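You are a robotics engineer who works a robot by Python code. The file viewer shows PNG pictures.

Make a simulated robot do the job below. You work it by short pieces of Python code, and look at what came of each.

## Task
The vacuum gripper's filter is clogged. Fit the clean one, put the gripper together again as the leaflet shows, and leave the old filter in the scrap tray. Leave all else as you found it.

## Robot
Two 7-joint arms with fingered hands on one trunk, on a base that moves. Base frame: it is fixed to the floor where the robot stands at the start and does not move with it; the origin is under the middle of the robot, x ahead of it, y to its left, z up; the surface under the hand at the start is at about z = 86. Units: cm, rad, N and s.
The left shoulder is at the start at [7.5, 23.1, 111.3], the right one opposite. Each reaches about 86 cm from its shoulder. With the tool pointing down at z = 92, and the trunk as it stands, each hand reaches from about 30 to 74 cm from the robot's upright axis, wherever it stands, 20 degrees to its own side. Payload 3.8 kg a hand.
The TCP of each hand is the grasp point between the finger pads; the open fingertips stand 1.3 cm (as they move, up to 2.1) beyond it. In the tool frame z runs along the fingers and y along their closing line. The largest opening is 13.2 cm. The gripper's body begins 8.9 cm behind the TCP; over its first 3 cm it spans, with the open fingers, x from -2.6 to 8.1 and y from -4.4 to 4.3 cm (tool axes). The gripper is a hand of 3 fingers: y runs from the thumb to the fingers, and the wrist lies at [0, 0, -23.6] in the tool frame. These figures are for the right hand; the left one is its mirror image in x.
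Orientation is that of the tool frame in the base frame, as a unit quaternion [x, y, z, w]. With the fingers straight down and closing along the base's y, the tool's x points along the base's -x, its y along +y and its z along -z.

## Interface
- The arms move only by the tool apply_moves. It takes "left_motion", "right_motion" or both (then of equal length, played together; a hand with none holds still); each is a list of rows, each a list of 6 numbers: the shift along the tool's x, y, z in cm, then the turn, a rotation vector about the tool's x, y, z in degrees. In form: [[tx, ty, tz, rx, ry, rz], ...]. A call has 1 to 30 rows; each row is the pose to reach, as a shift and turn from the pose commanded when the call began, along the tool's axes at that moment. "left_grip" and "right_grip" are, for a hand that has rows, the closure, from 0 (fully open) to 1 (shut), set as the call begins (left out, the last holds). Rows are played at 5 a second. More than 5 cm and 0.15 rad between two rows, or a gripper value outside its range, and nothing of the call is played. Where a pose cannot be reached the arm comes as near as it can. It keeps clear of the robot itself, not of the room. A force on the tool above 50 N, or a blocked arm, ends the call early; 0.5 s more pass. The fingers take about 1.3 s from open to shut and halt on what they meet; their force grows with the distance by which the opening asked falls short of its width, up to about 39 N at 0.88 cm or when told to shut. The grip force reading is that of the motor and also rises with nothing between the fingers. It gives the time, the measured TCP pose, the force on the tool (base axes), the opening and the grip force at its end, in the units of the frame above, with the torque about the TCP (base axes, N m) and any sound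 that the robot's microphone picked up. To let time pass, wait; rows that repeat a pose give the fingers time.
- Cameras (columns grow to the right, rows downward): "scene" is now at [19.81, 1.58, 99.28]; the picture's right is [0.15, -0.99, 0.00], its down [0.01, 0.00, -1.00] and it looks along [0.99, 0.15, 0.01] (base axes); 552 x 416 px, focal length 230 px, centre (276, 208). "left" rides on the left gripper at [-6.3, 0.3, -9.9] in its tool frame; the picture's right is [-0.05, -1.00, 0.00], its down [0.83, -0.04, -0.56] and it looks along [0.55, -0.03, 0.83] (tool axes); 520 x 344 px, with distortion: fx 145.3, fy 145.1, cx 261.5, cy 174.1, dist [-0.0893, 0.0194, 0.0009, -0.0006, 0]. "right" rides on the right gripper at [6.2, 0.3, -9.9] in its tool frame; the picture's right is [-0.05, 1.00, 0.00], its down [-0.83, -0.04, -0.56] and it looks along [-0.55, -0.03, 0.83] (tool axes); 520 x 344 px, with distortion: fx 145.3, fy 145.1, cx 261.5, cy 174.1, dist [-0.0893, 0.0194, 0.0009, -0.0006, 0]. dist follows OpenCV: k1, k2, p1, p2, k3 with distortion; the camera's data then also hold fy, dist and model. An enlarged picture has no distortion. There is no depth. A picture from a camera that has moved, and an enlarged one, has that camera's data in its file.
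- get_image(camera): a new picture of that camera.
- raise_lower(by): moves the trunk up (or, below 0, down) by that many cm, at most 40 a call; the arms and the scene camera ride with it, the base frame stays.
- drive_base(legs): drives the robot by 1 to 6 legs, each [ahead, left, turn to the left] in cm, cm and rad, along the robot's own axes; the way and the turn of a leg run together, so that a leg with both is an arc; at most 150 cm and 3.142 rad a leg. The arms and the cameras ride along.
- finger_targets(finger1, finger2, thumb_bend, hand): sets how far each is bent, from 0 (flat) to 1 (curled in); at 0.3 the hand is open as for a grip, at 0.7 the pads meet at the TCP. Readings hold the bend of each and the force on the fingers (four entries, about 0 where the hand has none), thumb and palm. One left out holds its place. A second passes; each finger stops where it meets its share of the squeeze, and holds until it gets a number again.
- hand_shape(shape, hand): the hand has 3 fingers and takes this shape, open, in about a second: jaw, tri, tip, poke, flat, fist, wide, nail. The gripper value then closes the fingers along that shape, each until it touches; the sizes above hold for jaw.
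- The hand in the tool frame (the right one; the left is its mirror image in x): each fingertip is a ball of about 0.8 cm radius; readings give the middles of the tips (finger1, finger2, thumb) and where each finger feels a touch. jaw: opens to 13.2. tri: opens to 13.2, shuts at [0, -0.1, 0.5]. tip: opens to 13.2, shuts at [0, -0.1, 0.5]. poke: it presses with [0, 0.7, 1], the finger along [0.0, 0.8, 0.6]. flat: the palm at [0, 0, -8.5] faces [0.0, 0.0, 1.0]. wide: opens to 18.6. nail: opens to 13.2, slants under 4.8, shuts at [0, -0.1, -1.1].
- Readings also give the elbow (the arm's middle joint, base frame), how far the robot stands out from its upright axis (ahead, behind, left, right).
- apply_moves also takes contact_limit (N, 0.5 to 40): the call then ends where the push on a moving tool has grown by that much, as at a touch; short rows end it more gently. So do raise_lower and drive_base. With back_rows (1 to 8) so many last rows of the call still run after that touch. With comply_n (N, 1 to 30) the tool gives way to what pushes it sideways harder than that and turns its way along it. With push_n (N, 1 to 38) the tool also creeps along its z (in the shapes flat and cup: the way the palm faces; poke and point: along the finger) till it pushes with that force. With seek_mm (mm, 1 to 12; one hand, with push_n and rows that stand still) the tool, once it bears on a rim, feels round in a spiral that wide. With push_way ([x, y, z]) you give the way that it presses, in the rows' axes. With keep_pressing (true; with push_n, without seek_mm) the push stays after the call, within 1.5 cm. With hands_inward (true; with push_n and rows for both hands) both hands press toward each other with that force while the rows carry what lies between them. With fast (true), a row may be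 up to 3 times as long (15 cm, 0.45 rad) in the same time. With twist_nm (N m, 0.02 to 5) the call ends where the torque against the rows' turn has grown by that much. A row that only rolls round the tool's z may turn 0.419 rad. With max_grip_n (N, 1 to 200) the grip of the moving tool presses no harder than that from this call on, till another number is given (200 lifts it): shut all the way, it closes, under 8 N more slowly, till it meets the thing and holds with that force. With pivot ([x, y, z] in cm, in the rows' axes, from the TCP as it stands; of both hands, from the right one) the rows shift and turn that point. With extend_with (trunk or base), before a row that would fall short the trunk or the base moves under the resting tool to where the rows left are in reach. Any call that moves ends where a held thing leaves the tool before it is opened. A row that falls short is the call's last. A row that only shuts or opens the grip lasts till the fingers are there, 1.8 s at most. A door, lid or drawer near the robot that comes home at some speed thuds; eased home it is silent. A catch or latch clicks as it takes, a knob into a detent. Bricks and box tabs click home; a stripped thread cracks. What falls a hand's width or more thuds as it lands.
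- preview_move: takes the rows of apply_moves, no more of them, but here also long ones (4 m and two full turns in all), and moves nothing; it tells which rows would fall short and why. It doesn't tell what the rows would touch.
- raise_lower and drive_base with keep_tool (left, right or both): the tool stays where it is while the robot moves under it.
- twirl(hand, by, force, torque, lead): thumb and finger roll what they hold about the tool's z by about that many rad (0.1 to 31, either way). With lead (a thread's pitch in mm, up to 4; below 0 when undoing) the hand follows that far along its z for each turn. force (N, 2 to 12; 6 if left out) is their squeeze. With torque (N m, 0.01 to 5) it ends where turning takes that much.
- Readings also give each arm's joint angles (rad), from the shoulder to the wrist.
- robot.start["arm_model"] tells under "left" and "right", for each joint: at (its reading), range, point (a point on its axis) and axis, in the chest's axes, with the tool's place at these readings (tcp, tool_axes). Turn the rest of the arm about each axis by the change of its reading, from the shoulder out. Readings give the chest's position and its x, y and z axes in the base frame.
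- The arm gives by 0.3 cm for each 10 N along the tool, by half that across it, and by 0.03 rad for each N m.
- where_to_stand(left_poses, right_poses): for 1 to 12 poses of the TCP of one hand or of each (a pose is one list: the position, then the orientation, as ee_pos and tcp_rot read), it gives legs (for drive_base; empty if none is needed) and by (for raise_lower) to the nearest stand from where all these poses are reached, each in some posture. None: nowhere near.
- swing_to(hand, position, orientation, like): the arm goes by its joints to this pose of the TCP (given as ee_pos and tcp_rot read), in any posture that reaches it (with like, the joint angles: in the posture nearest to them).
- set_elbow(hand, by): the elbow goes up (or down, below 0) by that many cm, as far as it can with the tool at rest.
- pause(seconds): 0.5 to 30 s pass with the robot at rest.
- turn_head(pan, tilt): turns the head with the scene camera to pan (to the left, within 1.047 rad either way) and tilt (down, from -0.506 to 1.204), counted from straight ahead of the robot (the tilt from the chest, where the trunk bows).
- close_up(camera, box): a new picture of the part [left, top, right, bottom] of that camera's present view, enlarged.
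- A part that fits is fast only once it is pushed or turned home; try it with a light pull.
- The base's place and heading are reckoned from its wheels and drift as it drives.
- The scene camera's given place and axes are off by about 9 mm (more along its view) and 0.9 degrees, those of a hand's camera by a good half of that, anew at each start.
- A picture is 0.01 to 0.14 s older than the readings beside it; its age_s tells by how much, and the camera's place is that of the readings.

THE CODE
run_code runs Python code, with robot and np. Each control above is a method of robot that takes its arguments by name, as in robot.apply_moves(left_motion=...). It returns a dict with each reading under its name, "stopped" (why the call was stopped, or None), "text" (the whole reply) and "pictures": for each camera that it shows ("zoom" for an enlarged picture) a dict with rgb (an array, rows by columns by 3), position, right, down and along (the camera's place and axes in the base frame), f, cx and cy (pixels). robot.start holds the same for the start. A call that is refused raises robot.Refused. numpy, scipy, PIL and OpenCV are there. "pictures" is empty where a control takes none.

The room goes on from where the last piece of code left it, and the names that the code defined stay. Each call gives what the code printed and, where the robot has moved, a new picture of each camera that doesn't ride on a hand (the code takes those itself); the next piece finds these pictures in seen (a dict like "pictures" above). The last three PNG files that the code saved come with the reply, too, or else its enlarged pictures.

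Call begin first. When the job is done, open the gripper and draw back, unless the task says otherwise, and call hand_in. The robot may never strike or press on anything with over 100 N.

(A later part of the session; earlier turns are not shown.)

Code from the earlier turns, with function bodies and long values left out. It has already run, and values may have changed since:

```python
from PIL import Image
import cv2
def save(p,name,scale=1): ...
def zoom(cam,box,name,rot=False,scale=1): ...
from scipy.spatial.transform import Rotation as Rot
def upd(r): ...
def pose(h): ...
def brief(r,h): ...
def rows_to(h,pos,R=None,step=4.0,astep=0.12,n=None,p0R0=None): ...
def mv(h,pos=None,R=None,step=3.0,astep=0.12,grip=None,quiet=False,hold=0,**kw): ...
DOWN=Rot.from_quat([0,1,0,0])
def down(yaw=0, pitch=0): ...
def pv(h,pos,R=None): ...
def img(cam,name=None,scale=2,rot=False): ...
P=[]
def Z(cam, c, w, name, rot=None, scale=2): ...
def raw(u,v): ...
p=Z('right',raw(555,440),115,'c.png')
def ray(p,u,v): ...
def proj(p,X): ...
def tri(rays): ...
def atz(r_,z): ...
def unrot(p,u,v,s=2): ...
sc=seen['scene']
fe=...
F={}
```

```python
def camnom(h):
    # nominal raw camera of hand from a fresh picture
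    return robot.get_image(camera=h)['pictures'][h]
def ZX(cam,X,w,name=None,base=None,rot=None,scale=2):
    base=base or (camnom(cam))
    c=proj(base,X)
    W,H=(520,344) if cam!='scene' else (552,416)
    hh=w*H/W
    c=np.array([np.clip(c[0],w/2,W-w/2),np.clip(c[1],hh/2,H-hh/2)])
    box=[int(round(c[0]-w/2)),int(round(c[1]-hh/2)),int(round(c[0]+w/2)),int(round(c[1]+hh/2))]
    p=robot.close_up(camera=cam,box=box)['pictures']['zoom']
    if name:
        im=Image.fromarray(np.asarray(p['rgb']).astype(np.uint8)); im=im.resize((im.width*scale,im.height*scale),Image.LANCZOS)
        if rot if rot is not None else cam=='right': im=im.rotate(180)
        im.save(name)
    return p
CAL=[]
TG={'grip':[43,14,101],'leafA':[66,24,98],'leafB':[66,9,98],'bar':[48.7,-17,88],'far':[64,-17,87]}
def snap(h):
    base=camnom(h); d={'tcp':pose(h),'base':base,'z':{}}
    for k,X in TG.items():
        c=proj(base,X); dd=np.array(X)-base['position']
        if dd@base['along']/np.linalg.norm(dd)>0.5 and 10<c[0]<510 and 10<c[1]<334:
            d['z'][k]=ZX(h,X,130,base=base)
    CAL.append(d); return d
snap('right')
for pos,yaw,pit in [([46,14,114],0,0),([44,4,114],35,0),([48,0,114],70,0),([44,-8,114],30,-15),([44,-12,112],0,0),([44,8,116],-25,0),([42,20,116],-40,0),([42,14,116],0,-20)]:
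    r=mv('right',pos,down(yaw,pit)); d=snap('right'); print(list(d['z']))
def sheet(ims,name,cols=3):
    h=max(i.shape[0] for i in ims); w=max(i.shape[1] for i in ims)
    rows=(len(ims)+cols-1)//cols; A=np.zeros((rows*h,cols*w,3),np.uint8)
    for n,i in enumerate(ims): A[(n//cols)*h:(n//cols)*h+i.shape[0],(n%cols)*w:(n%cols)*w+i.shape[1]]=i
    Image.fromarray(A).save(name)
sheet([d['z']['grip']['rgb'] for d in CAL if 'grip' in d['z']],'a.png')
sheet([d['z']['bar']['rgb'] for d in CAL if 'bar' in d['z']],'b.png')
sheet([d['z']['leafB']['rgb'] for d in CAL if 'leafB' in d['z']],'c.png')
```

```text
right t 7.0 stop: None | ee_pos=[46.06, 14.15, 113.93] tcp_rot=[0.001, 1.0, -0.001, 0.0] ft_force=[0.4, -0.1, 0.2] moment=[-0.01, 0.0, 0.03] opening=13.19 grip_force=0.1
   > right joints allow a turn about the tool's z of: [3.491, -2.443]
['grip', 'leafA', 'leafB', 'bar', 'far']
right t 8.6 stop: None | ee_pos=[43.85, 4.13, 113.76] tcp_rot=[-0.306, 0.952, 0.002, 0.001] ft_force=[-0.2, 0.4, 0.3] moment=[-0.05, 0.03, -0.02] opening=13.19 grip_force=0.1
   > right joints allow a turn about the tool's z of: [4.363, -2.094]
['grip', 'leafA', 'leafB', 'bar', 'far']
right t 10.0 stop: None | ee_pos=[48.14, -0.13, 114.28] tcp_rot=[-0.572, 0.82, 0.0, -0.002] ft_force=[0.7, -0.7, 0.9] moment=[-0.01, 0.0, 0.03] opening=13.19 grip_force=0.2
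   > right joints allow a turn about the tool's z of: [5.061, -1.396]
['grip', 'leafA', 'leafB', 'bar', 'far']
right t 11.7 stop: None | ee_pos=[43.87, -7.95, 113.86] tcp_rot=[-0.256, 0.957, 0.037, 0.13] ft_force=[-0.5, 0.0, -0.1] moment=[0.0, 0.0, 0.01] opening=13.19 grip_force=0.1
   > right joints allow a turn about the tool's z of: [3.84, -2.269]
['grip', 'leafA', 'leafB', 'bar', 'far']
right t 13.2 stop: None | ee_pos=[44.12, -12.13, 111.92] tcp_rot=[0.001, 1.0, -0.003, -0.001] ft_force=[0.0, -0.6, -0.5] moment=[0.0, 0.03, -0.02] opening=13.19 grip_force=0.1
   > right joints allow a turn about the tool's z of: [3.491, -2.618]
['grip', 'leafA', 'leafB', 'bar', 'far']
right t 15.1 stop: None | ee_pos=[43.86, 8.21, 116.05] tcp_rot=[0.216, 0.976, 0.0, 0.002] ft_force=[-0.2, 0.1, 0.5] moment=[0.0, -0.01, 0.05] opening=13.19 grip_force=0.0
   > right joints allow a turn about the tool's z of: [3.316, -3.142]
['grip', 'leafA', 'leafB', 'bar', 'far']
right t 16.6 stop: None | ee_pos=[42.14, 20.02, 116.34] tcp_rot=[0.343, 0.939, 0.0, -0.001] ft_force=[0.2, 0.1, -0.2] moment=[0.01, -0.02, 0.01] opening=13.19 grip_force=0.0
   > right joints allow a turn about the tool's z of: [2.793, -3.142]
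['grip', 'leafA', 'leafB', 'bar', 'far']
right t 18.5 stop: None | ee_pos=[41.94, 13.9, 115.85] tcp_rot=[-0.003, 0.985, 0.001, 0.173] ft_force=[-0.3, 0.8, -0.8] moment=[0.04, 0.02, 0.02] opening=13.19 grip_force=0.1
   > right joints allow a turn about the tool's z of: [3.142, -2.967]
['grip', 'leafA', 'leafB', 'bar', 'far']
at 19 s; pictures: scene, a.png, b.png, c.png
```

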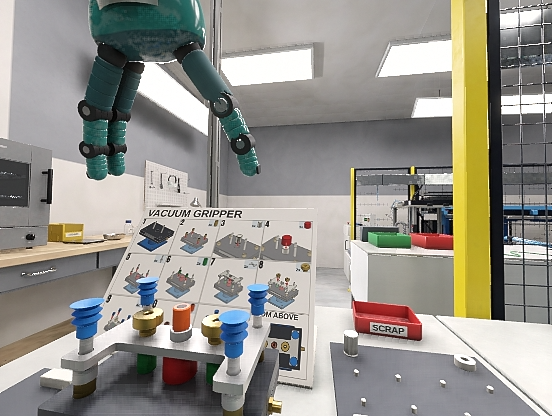

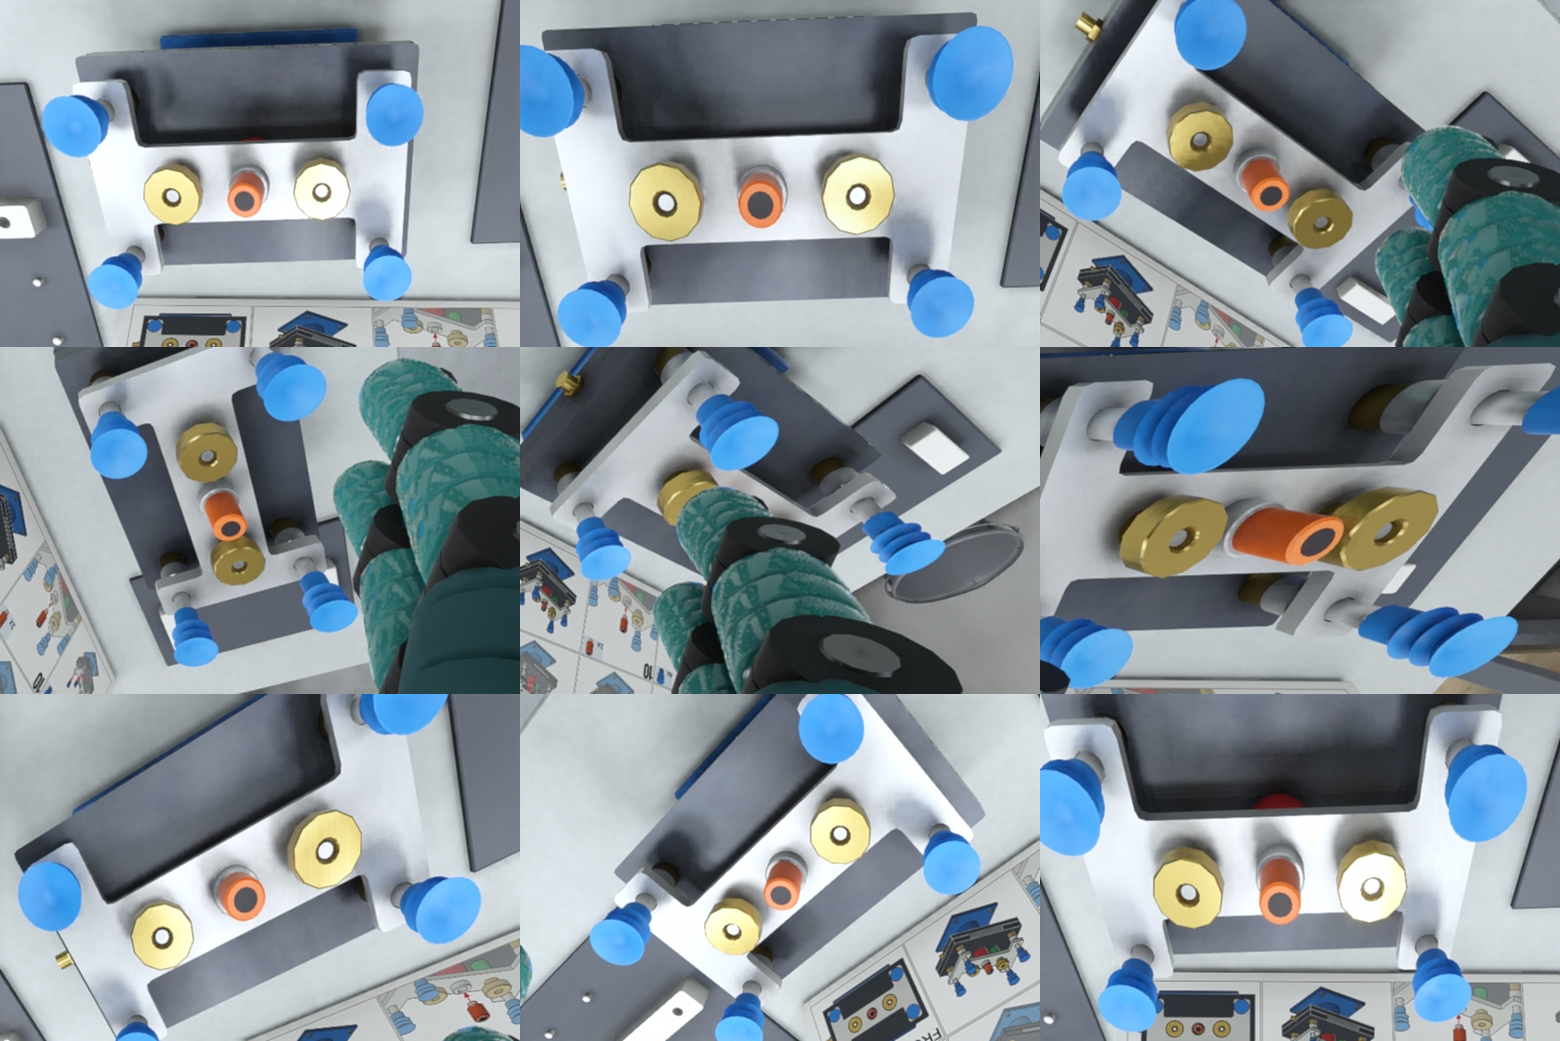

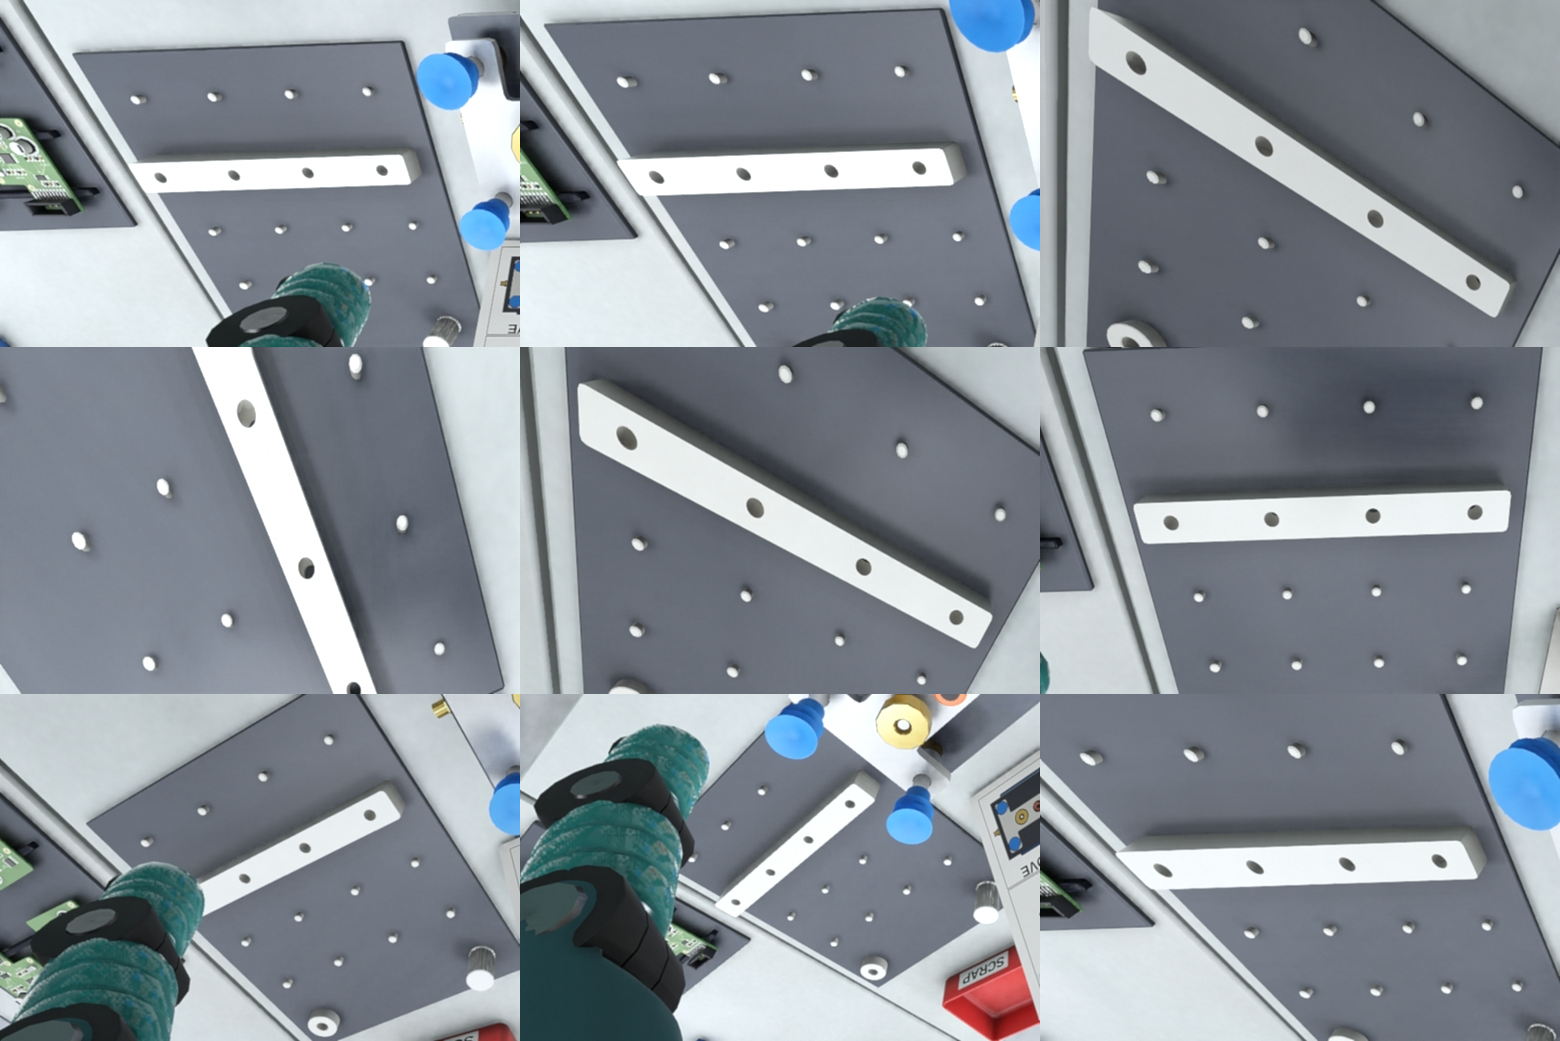

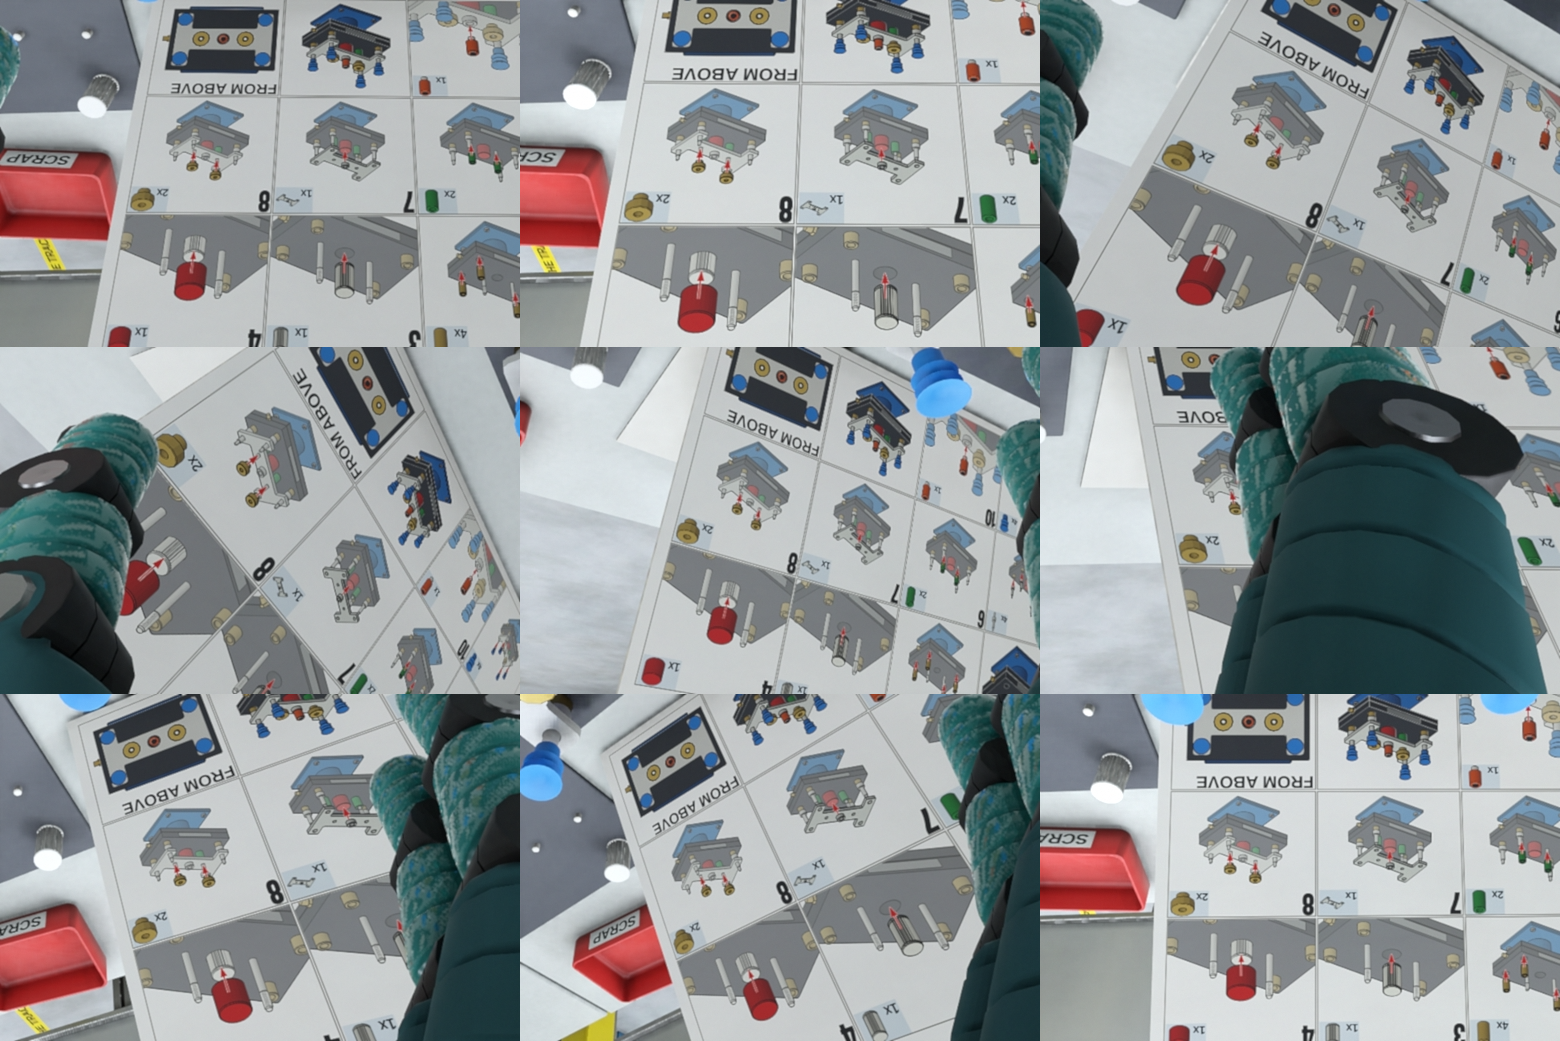

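```python
from scipy.optimize import least_squares
from scipy import ndimage as ndi
def blob(rgb,u,v,mode,rad=22):
    a=np.asarray(rgb).astype(float); H,W=a.shape[:2]
    x0,y0=max(0,int(u-rad)),max(0,int(v-rad)); sub=a[y0:int(v+rad)+1,x0:int(u+rad)+1]
    if mode=='hole':
        g=sub.mean(2); bg=np.percentile(g,85); m=g<bg-0.4*(bg-g[int(v)-y0,int(u)-x0])
    elif mode=='sensor':
        g=sub[...,0]-sub[...,2]; m=g<0.5*(np.percentile(g,90)+g[int(v)-y0,int(u)-x0])
    elif mode=='bright':
        g=sub.mean(2); m=g>0.5*(g[int(v)-y0,int(u)-x0]+np.percentile(g,30))
    L,n=ndi.label(m); l=L[int(v)-y0,int(u)-x0]
    if l==0: return None
    mm=ndi.binary_fill_holes(L==l)
    if mm[0].any() or mm[-1].any() or mm[:,0].any() or mm[:,-1].any(): return None
    yy,xx=np.nonzero(mm); return np.array([xx.mean()+x0+.5,yy.mean()+y0+.5])
OB=[] # (view idx, picture, name, uv)
sens=[(245,200),(760,205),(1270,195),(230,528),None,(1316,540),(240,898),(781,893),(1280,901)]
holes=[[(382,170),(307,173),(234,175),(160,177)],[(919,168),(831,171),(744,174),(657,177)],[(1473,283),(1375,218),(1264,146),(1135,62)],[None,None,(306,568),None],[(956,617),(864,566),(755,508),(626,437)],[(1475,512),(1373,516),(1272,519),(1171,523)],[(370,815),(305,848),(245,878),None],[(850,804),(808,839),(770,872),(735,902)],[(1439,861),(1346,864),(1254,867),(1162,870)]]
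holes[3]=[None,(306,568),None,None]
for i,d in enumerate(CAL):
    ox,oy=(i%3)*520,(i//3)*347
    if sens[i]:
        b=blob(d['z']['grip']['rgb'],sens[i][0]-ox,sens[i][1]-oy,'sensor',30)
        if b is not None: OB.append((i,d['z']['grip'],'sen',b))
    for j,hh in enumerate(holes[i]):
        if hh:
            b=blob(d['z']['bar']['rgb'],hh[0]-ox,hh[1]-oy,'hole',20)
            if b is not None: OB.append((i,d['z']['bar'],'h%d'%j,b))
for n in ['sen','h0','h1','h2','h3']:
    X,e=tri([ray(p,*uv) for i,p,k,uv in OB if k==n]); print(n,X,np.round(e,2))
sift=cv2.SIFT_create(contrastThreshold=0.02)
def feats(p):
    g=cv2.cvtColor(np.asarray(p['rgb']).astype(np.uint8),cv2.COLOR_RGB2GRAY); g=cv2.resize(g,None,fx=2,fy=2,interpolation=cv2.INTER_CUBIC)
    k,dsc=sift.detectAndCompute(g,None); return np.array([(np.array(q.pt)+.5-0.25)/2 for q in k]),dsc
bf=cv2.BFMatcher()
LO=[]
for key in ['leafA','leafB']:
    k0,d0=feats(CAL[1]['z'][key]); tr={}
    for i,d in enumerate(CAL):
        if i==1: continue
        k1,d1=feats(d['z'][key]); ms=[m for m,n in bf.knnMatch(d0,d1,k=2) if m.distance<0.7*n.distance]
        if len(ms)<12: continue
        H,inl=cv2.findHomography(k0[[m.queryIdx for m in ms]],k1[[m.trainIdx for m in ms]],cv2.RANSAC,0.8)
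        if inl.sum()<15: continue
        for m,o in zip(ms,inl.ravel()):
            if o: tr.setdefault(m.queryIdx,[]).append((i,d['z'][key],k1[m.trainIdx]))
    good=[q for q in tr if len(tr[q])>=5]
    good=sorted(good,key=lambda q:-len(tr[q]))
    sel=[]
    for q in good:
        if all(np.linalg.norm(k0[q]-k0[s])>35 for s in sel): sel.append(q)
    print(key,len(good),len(sel))
    for q in sel:
        LO.append((1,CAL[1]['z'][key],f'{key}{q}',k0[q]))
        LO+= [(i,p,f'{key}{q}',uv) for i,p,uv in tr[q]]
# mount check
for d in CAL:
    p0,R0=d['tcp']; b=d['base']; print(R0.inv().apply(b['position']-p0),R0.inv().apply(b['along']),R0.inv().apply(b['right']))
```

```text
sen [ 43.656  13.269 102.002] [0.19 0.1  0.23 0.47 0.08 0.27 0.2  0.13]
h0 [48.054 -6.653 89.258] [0.17 0.07 0.29 0.16 0.1  0.2  0.19 0.09]
h1 [ 48.004 -12.691  89.231] [0.22 0.09 0.23 0.5  0.09 0.14 0.22 0.23 0.15]
h2 [ 47.797 -18.683  89.347] [0.17 0.06 0.29 0.13 0.09 0.17 0.15 0.08]
h3 [ 47.684 -24.695  89.398] [0.15 0.05 0.28 0.09 0.1  0.17 0.11]
leafA 126 16
leafB 240 29
[ 6.37   0.267 -9.948] [-0.555 -0.029  0.831] [-0.051  0.999  0.   ]
[ 6.3    0.157 -9.98 ] [-0.555 -0.027  0.831] [-0.052  0.999 -0.001]
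[  6.374   0.416 -10.009] [-0.555 -0.029  0.831] [-0.052  0.999 -0.   ]
[ 6.422  0.388 -9.878] [-0.556 -0.031  0.831] [-0.053  0.999  0.002]
[ 6.201  0.291 -9.985] [-0.555 -0.029  0.831] [-0.053  0.999 -0.   ]
[ 6.251  0.308 -9.91 ] [-0.552 -0.032  0.833] [-0.055  0.998  0.002]
[  6.275   0.257 -10.044] [-0.554 -0.025  0.832] [-0.048  0.999 -0.002]
[ 6.172  0.155 -9.909] [-0.555 -0.029  0.831] [-0.052  0.999  0.   ]
[ 6.1    0.274 -9.901] [-0.555 -0.029  0.831] [-0.053  0.999  0.   ]
at 19 s; pictures: none, as the robot has not moved
```

```python
def camR(p):
    M=np.c_[p['right'],p['down'],p['along']]; return Rot.from_matrix(M)
ALL=OB+LO
names=sorted(set(k for _,_,k,_ in ALL)); idx={n:i for i,n in enumerate(names)}
X0=np.array([tri([ray(p,*uv) for i,p,k,uv in ALL if k==n])[0] for n in names])
mount_t=np.mean([d['tcp'][1].inv().apply(d['base']['position']-d['tcp'][0]) for d in CAL],0)
mount_R=Rot.from_quat([(d['tcp'][1].inv()*camR(d['base'])).as_quat() for d in CAL]).mean()
print(mount_t,mount_R.as_matrix())
vi=np.array([o[0] for o in ALL]); pi_=np.array([idx[o[2]] for o in ALL])
nrm=np.array([[(o[3][0]-o[1]['cx'])/o[1]['f'],(o[3][1]-o[1]['cy'])/o[1]['f']] for o in ALL]); ff=np.array([o[1]['f'] for o in ALL])
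def BA(src,free=None):
    if src=='cam': Cp=np.array([d['base']['position'] for d in CAL]); CR=Rot.from_quat([camR(d['base']).as_quat() for d in CAL])
    else: Cp=np.array([d['tcp'][0]+d['tcp'][1].apply(mount_t) for d in CAL]); CR=Rot.from_quat([(d['tcp'][1]*mount_R).as_quat() for d in CAL])
    nv=len(CAL)
    def res(x):
        X=x[6:6+3*len(names)].reshape(-1,3)
        p=Cp+CR.apply(x[:3]); R=CR*Rot.from_rotvec(x[3:6]); ex=[]
        if free:
            e=x[6+3*len(names):].reshape(nv,6); p=p+e[:,:3]; R=Rot.from_rotvec(e[:,3:])*R; ex=np.r_[e[:,:3].ravel()/free[0],e[:,3:].ravel()/free[1]]*0.3
        c=R[vi].inv().apply(X[pi_]-p[vi]); return np.r_[((c[:,:2]/c[:,2:]-nrm)*ff[:,None]).ravel(),ex]
    x0=np.r_[np.zeros(6),X0.ravel(),np.zeros(6*nv if free else 0)]
    s=least_squares(res,x0,loss='soft_l1',f_scale=1.0)
    r=res(s.x)[:2*len(ALL)]
    print(src,free,'dt',s.x[:3],'drot deg',np.degrees(s.x[3:6]),'rms',np.sqrt(np.mean(r**2)))
    X=s.x[6:6+3*len(names)].reshape(-1,3)
    for n in ['sen','h0','h1','h2','h3']: print('  ',n,X[idx[n]])
    if free: print(s.x[6+3*len(names):].reshape(nv,6)*[1,1,1,57.3,57.3,57.3])
    return s
s1=BA('cam'); s2=BA('tcp'); s3=BA('cam',(0.05,0.002))
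```

```text
[ 6.274  0.279 -9.951] [[-0.052 -0.83  -0.555]
 [ 0.999 -0.043 -0.029]
 [-0.    -0.555  0.832]]
cam None dt [0.169 0.233 0.409] drot deg [0.277 0.395 0.227] rms 0.9887055870122939
   sen [ 43.896  13.527 101.988]
   h0 [48.293 -6.13  89.086]
   h1 [ 48.181 -12.138  89.039]
   h2 [ 48.094 -18.192  88.947]
   h3 [ 47.997 -24.26   88.867]
tcp None dt [ 0.384 -0.18   0.897] drot deg [0.309 0.21  0.193] rms 0.9303247891616894
   sen [ 43.852  13.723 101.336]
   h0 [48.248 -6.059 88.397]
   h1 [ 48.128 -12.094  88.376]
   h2 [ 48.009 -18.093  88.377]
   h3 [ 47.904 -24.131  88.353]
cam (0.05, 0.002) dt [0.364 0.11  0.262] drot deg [0.123 0.135 0.2  ] rms 0.14316148287950126
   sen [ 43.762  13.636 102.079]
   h0 [48.17  -6.144 89.175]
   h1 [ 48.037 -12.156  89.175]
   h2 [ 47.909 -18.162  89.172]
   h3 [ 47.777 -24.17   89.17 ]
[[ 0.023  0.048 -0.03   0.027  0.006  0.032]
 [-0.007  0.034  0.03  -0.026  0.076 -0.001]
 [ 0.03  -0.121 -0.048 -0.036 -0.024 -0.035]
 [-0.034  0.038  0.077 -0.     0.016  0.059]
 [ 0.016 -0.028 -0.064  0.019 -0.03   0.034]
 [-0.029  0.032  0.031  0.122 -0.047  0.085]
 [ 0.035 -0.017 -0.022 -0.066  0.051 -0.084]
 [-0.038 -0.021 -0.009 -0.02   0.006 -0.054]
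 [ 0.002  0.015  0.037  0.012 -0.015 -0.033]]
at 19 s; pictures: none, as the robot has not moved
```

```python
r=mv('right',[42,5,114],DOWN)
ims=[];ims2=[]
def tips(r,h='right'): return np.array(r[h+'_fingertips'])
for sh,gs in [('jaw',[0.7,0.85]),('tri',[0.7,0.85]),('tip',[0.7,0.85])]:
    upd(robot.hand_shape(shape=sh,hand='right'))
    for g in gs:
        r=upd(robot.apply_moves(right_motion=[[0]*6]*3,right_grip=g))
        print(sh,g,r['right_opening'],r['right_bend'],r['right_fingertips'],r['right_ee_pos'])
        ims.append(ZX('scene',[42,5,118],200)['rgb']); ims2.append(ZX('right',[42,5,114],200)['rgb'])
sheet(ims,'a.png'); sheet(ims2,'b.png')
```

```text
right t 19.8 stop: None | ee_pos=[42.04, 4.88, 113.8] tcp_rot=[0.001, 1.0, 0.003, 0.0] ft_force=[0.0, 0.4, -1.0] moment=[0.02, -0.01, -0.01] opening=13.19 grip_force=0.1
   > right joints allow a turn about the tool's z of: [3.665, -2.793]
jaw 0.7 3.99 [0.58, 0.58, 0.58] [[1.17, 2.66, 0.51], [-1.27, 2.76, 0.46], [-0.02, -2.91, 0.4]] [41.92, 4.85, 114.09]
jaw 0.85 1.92 [0.64, 0.64, 0.64] [[1.22, 1.75, 0.5], [-1.12, 1.79, 0.51], [-0.05, -1.95, 0.37]] [41.92, 4.85, 114.09]
tri 0.7 3.83 [0.58, 0.58, 0.58] [[1.24, 2.88, 0.55], [-1.24, 2.68, 0.46], [0.0, -2.93, 0.41]] [41.92, 4.85, 114.09]
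tri 0.85 1.98 [0.64, 0.64, 0.64] [[1.22, 1.81, 0.47], [-1.15, 1.77, 0.47], [0.08, -1.97, 0.4]] [41.92, 4.85, 114.09]
tip 0.7 3.95 [0.58, 0.58, 0.58] [[1.22, 2.82, 0.47], [-1.21, 2.81, 0.54], [0.01, -2.88, 0.43]] [41.92, 4.85, 114.09]
tip 0.85 1.93 [0.64, 0.64, 0.64] [[1.29, 1.79, 0.47], [-1.14, 1.81, 0.51], [-0.03, -1.87, 0.37]] [41.92, 4.85, 114.09]
at 34 s; pictures: scene, a.png, b.png
```

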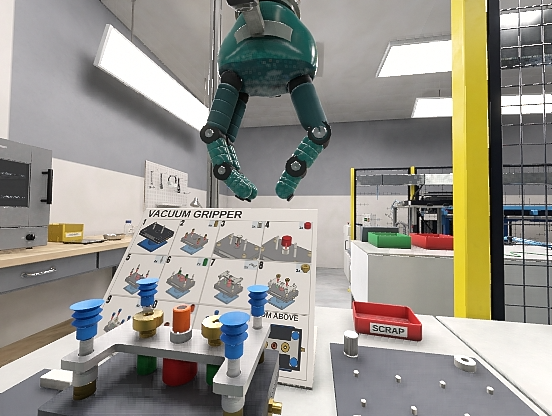

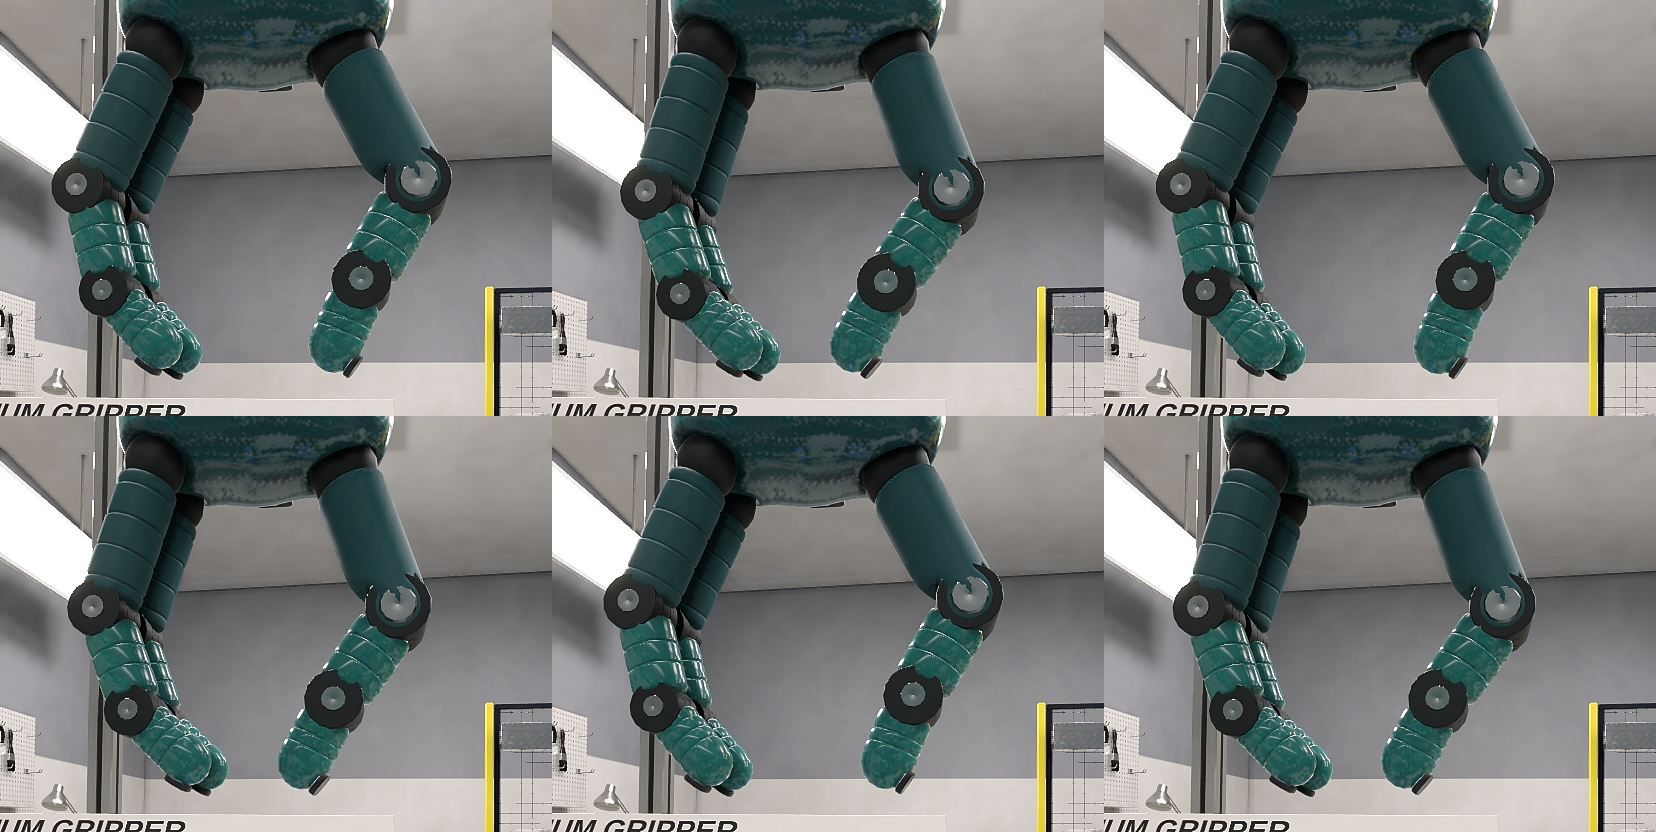

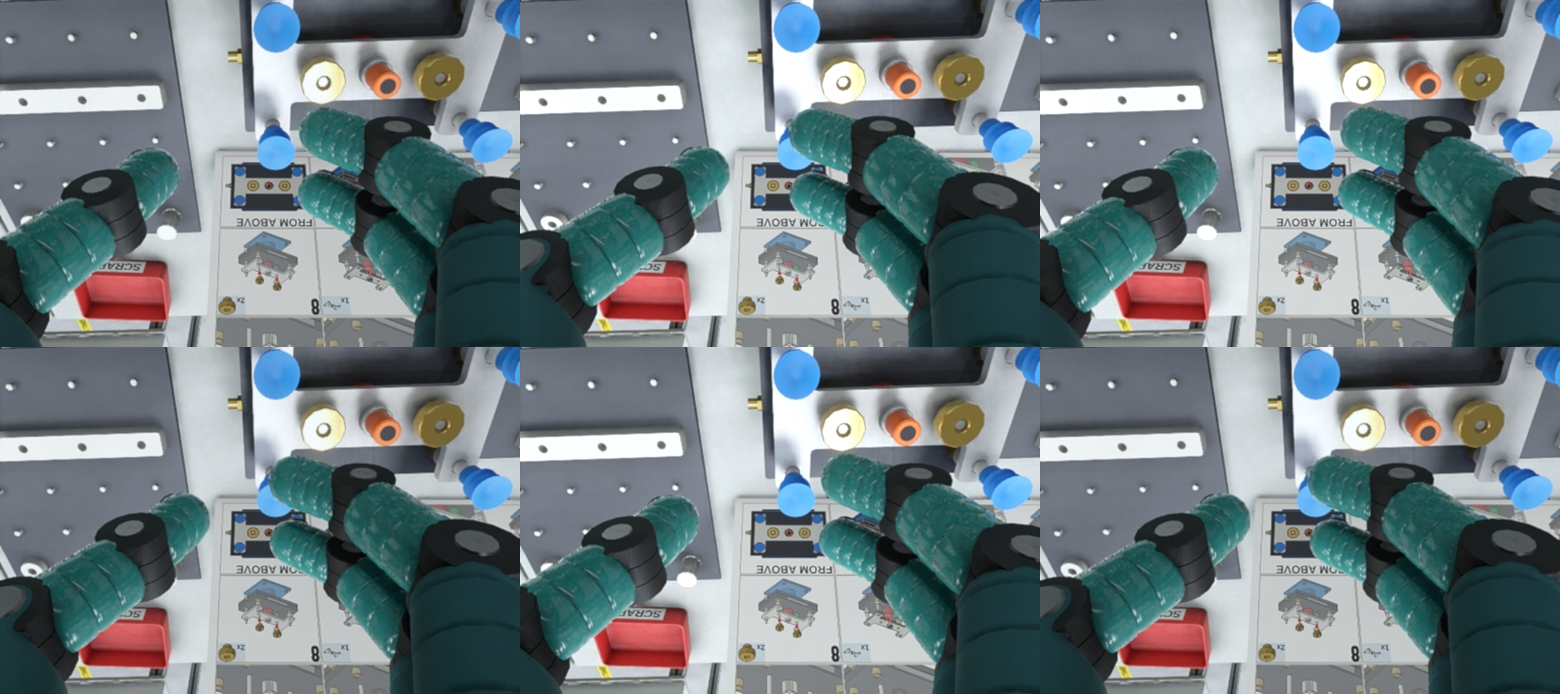

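```python
upd(robot.hand_shape(shape='jaw',hand='right'))
r=upd(robot.apply_moves(right_motion=[[0]*6]*2,right_grip=0.0))
TG={'grip':[43.7,13.6,101],'bar':[48,-15,88],'near':[42,-15,87],'mid':[57,-15,87],'far':[65,-8,88],'ring':[64,-24,87],'tray':[76,-16,88]}
n0=len(CAL)
for pos,yaw,pit in [([46,-12,112],0,0),([50,-14,102],0,0),([58,-16,102],0,10),([55,-12,102],90,0),([50,-16,102],-60,0)]:
    pr=robot.preview_move(right_motion=rows_to('right',pos,down(yaw,pit),n=8))['text']
    if not pr.startswith('every'): print(pos,yaw,pr); continue
    r=mv('right',pos,down(yaw,pit)); d=snap('right'); print(list(d['z']))
sheet([d['z'][k]['rgb'] for d in CAL[n0:] for k in ['bar','mid','far'] if k in d['z']],'a.png')
sheet([d['base']['rgb'] for d in CAL[n0:]],'b.png')
```

```text
right t 37.6 stop: None | ee_pos=[46.19, -11.89, 111.61] tcp_rot=[0.001, 1.0, 0.003, 0.0] ft_force=[-0.4, -0.2, 0.3] moment=[0.0, 0.03, 0.02] opening=13.06 grip_force=0.0
   > right joints allow a turn about the tool's z of: [4.014, -2.443]
['grip', 'bar', 'near', 'mid', 'far', 'ring', 'tray']
right t 38.9 stop: None | ee_pos=[49.93, -14.11, 102.0] tcp_rot=[0.0, 1.0, -0.004, 0.0] ft_force=[0.2, 0.5, -0.2] moment=[0.0, 0.03, 0.02] opening=13.06 grip_force=0.1
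   > right joints allow a turn about the tool's z of: [3.665, -2.443]
['bar', 'near', 'mid', 'far', 'ring', 'tray']
right t 39.9 stop: None | ee_pos=[57.75, -15.96, 101.98] tcp_rot=[-0.002, 0.996, 0.003, -0.09] ft_force=[-0.2, -1.2, 0.4] moment=[-0.03, 0.01, 0.02] opening=13.06 grip_force=0.1
   > right joints allow a turn about the tool's z of: [4.014, -1.92]
['bar', 'near', 'mid', 'far', 'ring', 'tray']
right t 43.1 stop: None | ee_pos=[55.18, -11.87, 102.1] tcp_rot=[0.707, -0.707, 0.003, -0.001] ft_force=[-0.6, 0.6, -0.1] moment=[0.02, -0.03, -0.02] opening=13.06 grip_force=0.1
   > right joints allow a turn about the tool's z of: [5.585, -0.698]
['grip', 'bar', 'near', 'mid', 'far', 'ring', 'tray']
right t 47.9 stop: None | ee_pos=[49.96, -16.03, 102.01] tcp_rot=[0.503, 0.864, -0.001, 0.001] ft_force=[0.1, 0.3, 0.1] moment=[0.0, -0.01, 0.0] opening=13.06 grip_force=0.0
   > right joints allow a turn about the tool's z of: [2.618, -3.316]
['bar', 'near', 'mid', 'far', 'ring', 'tray']
at 48 s; pictures: scene, a.png, b.png
```

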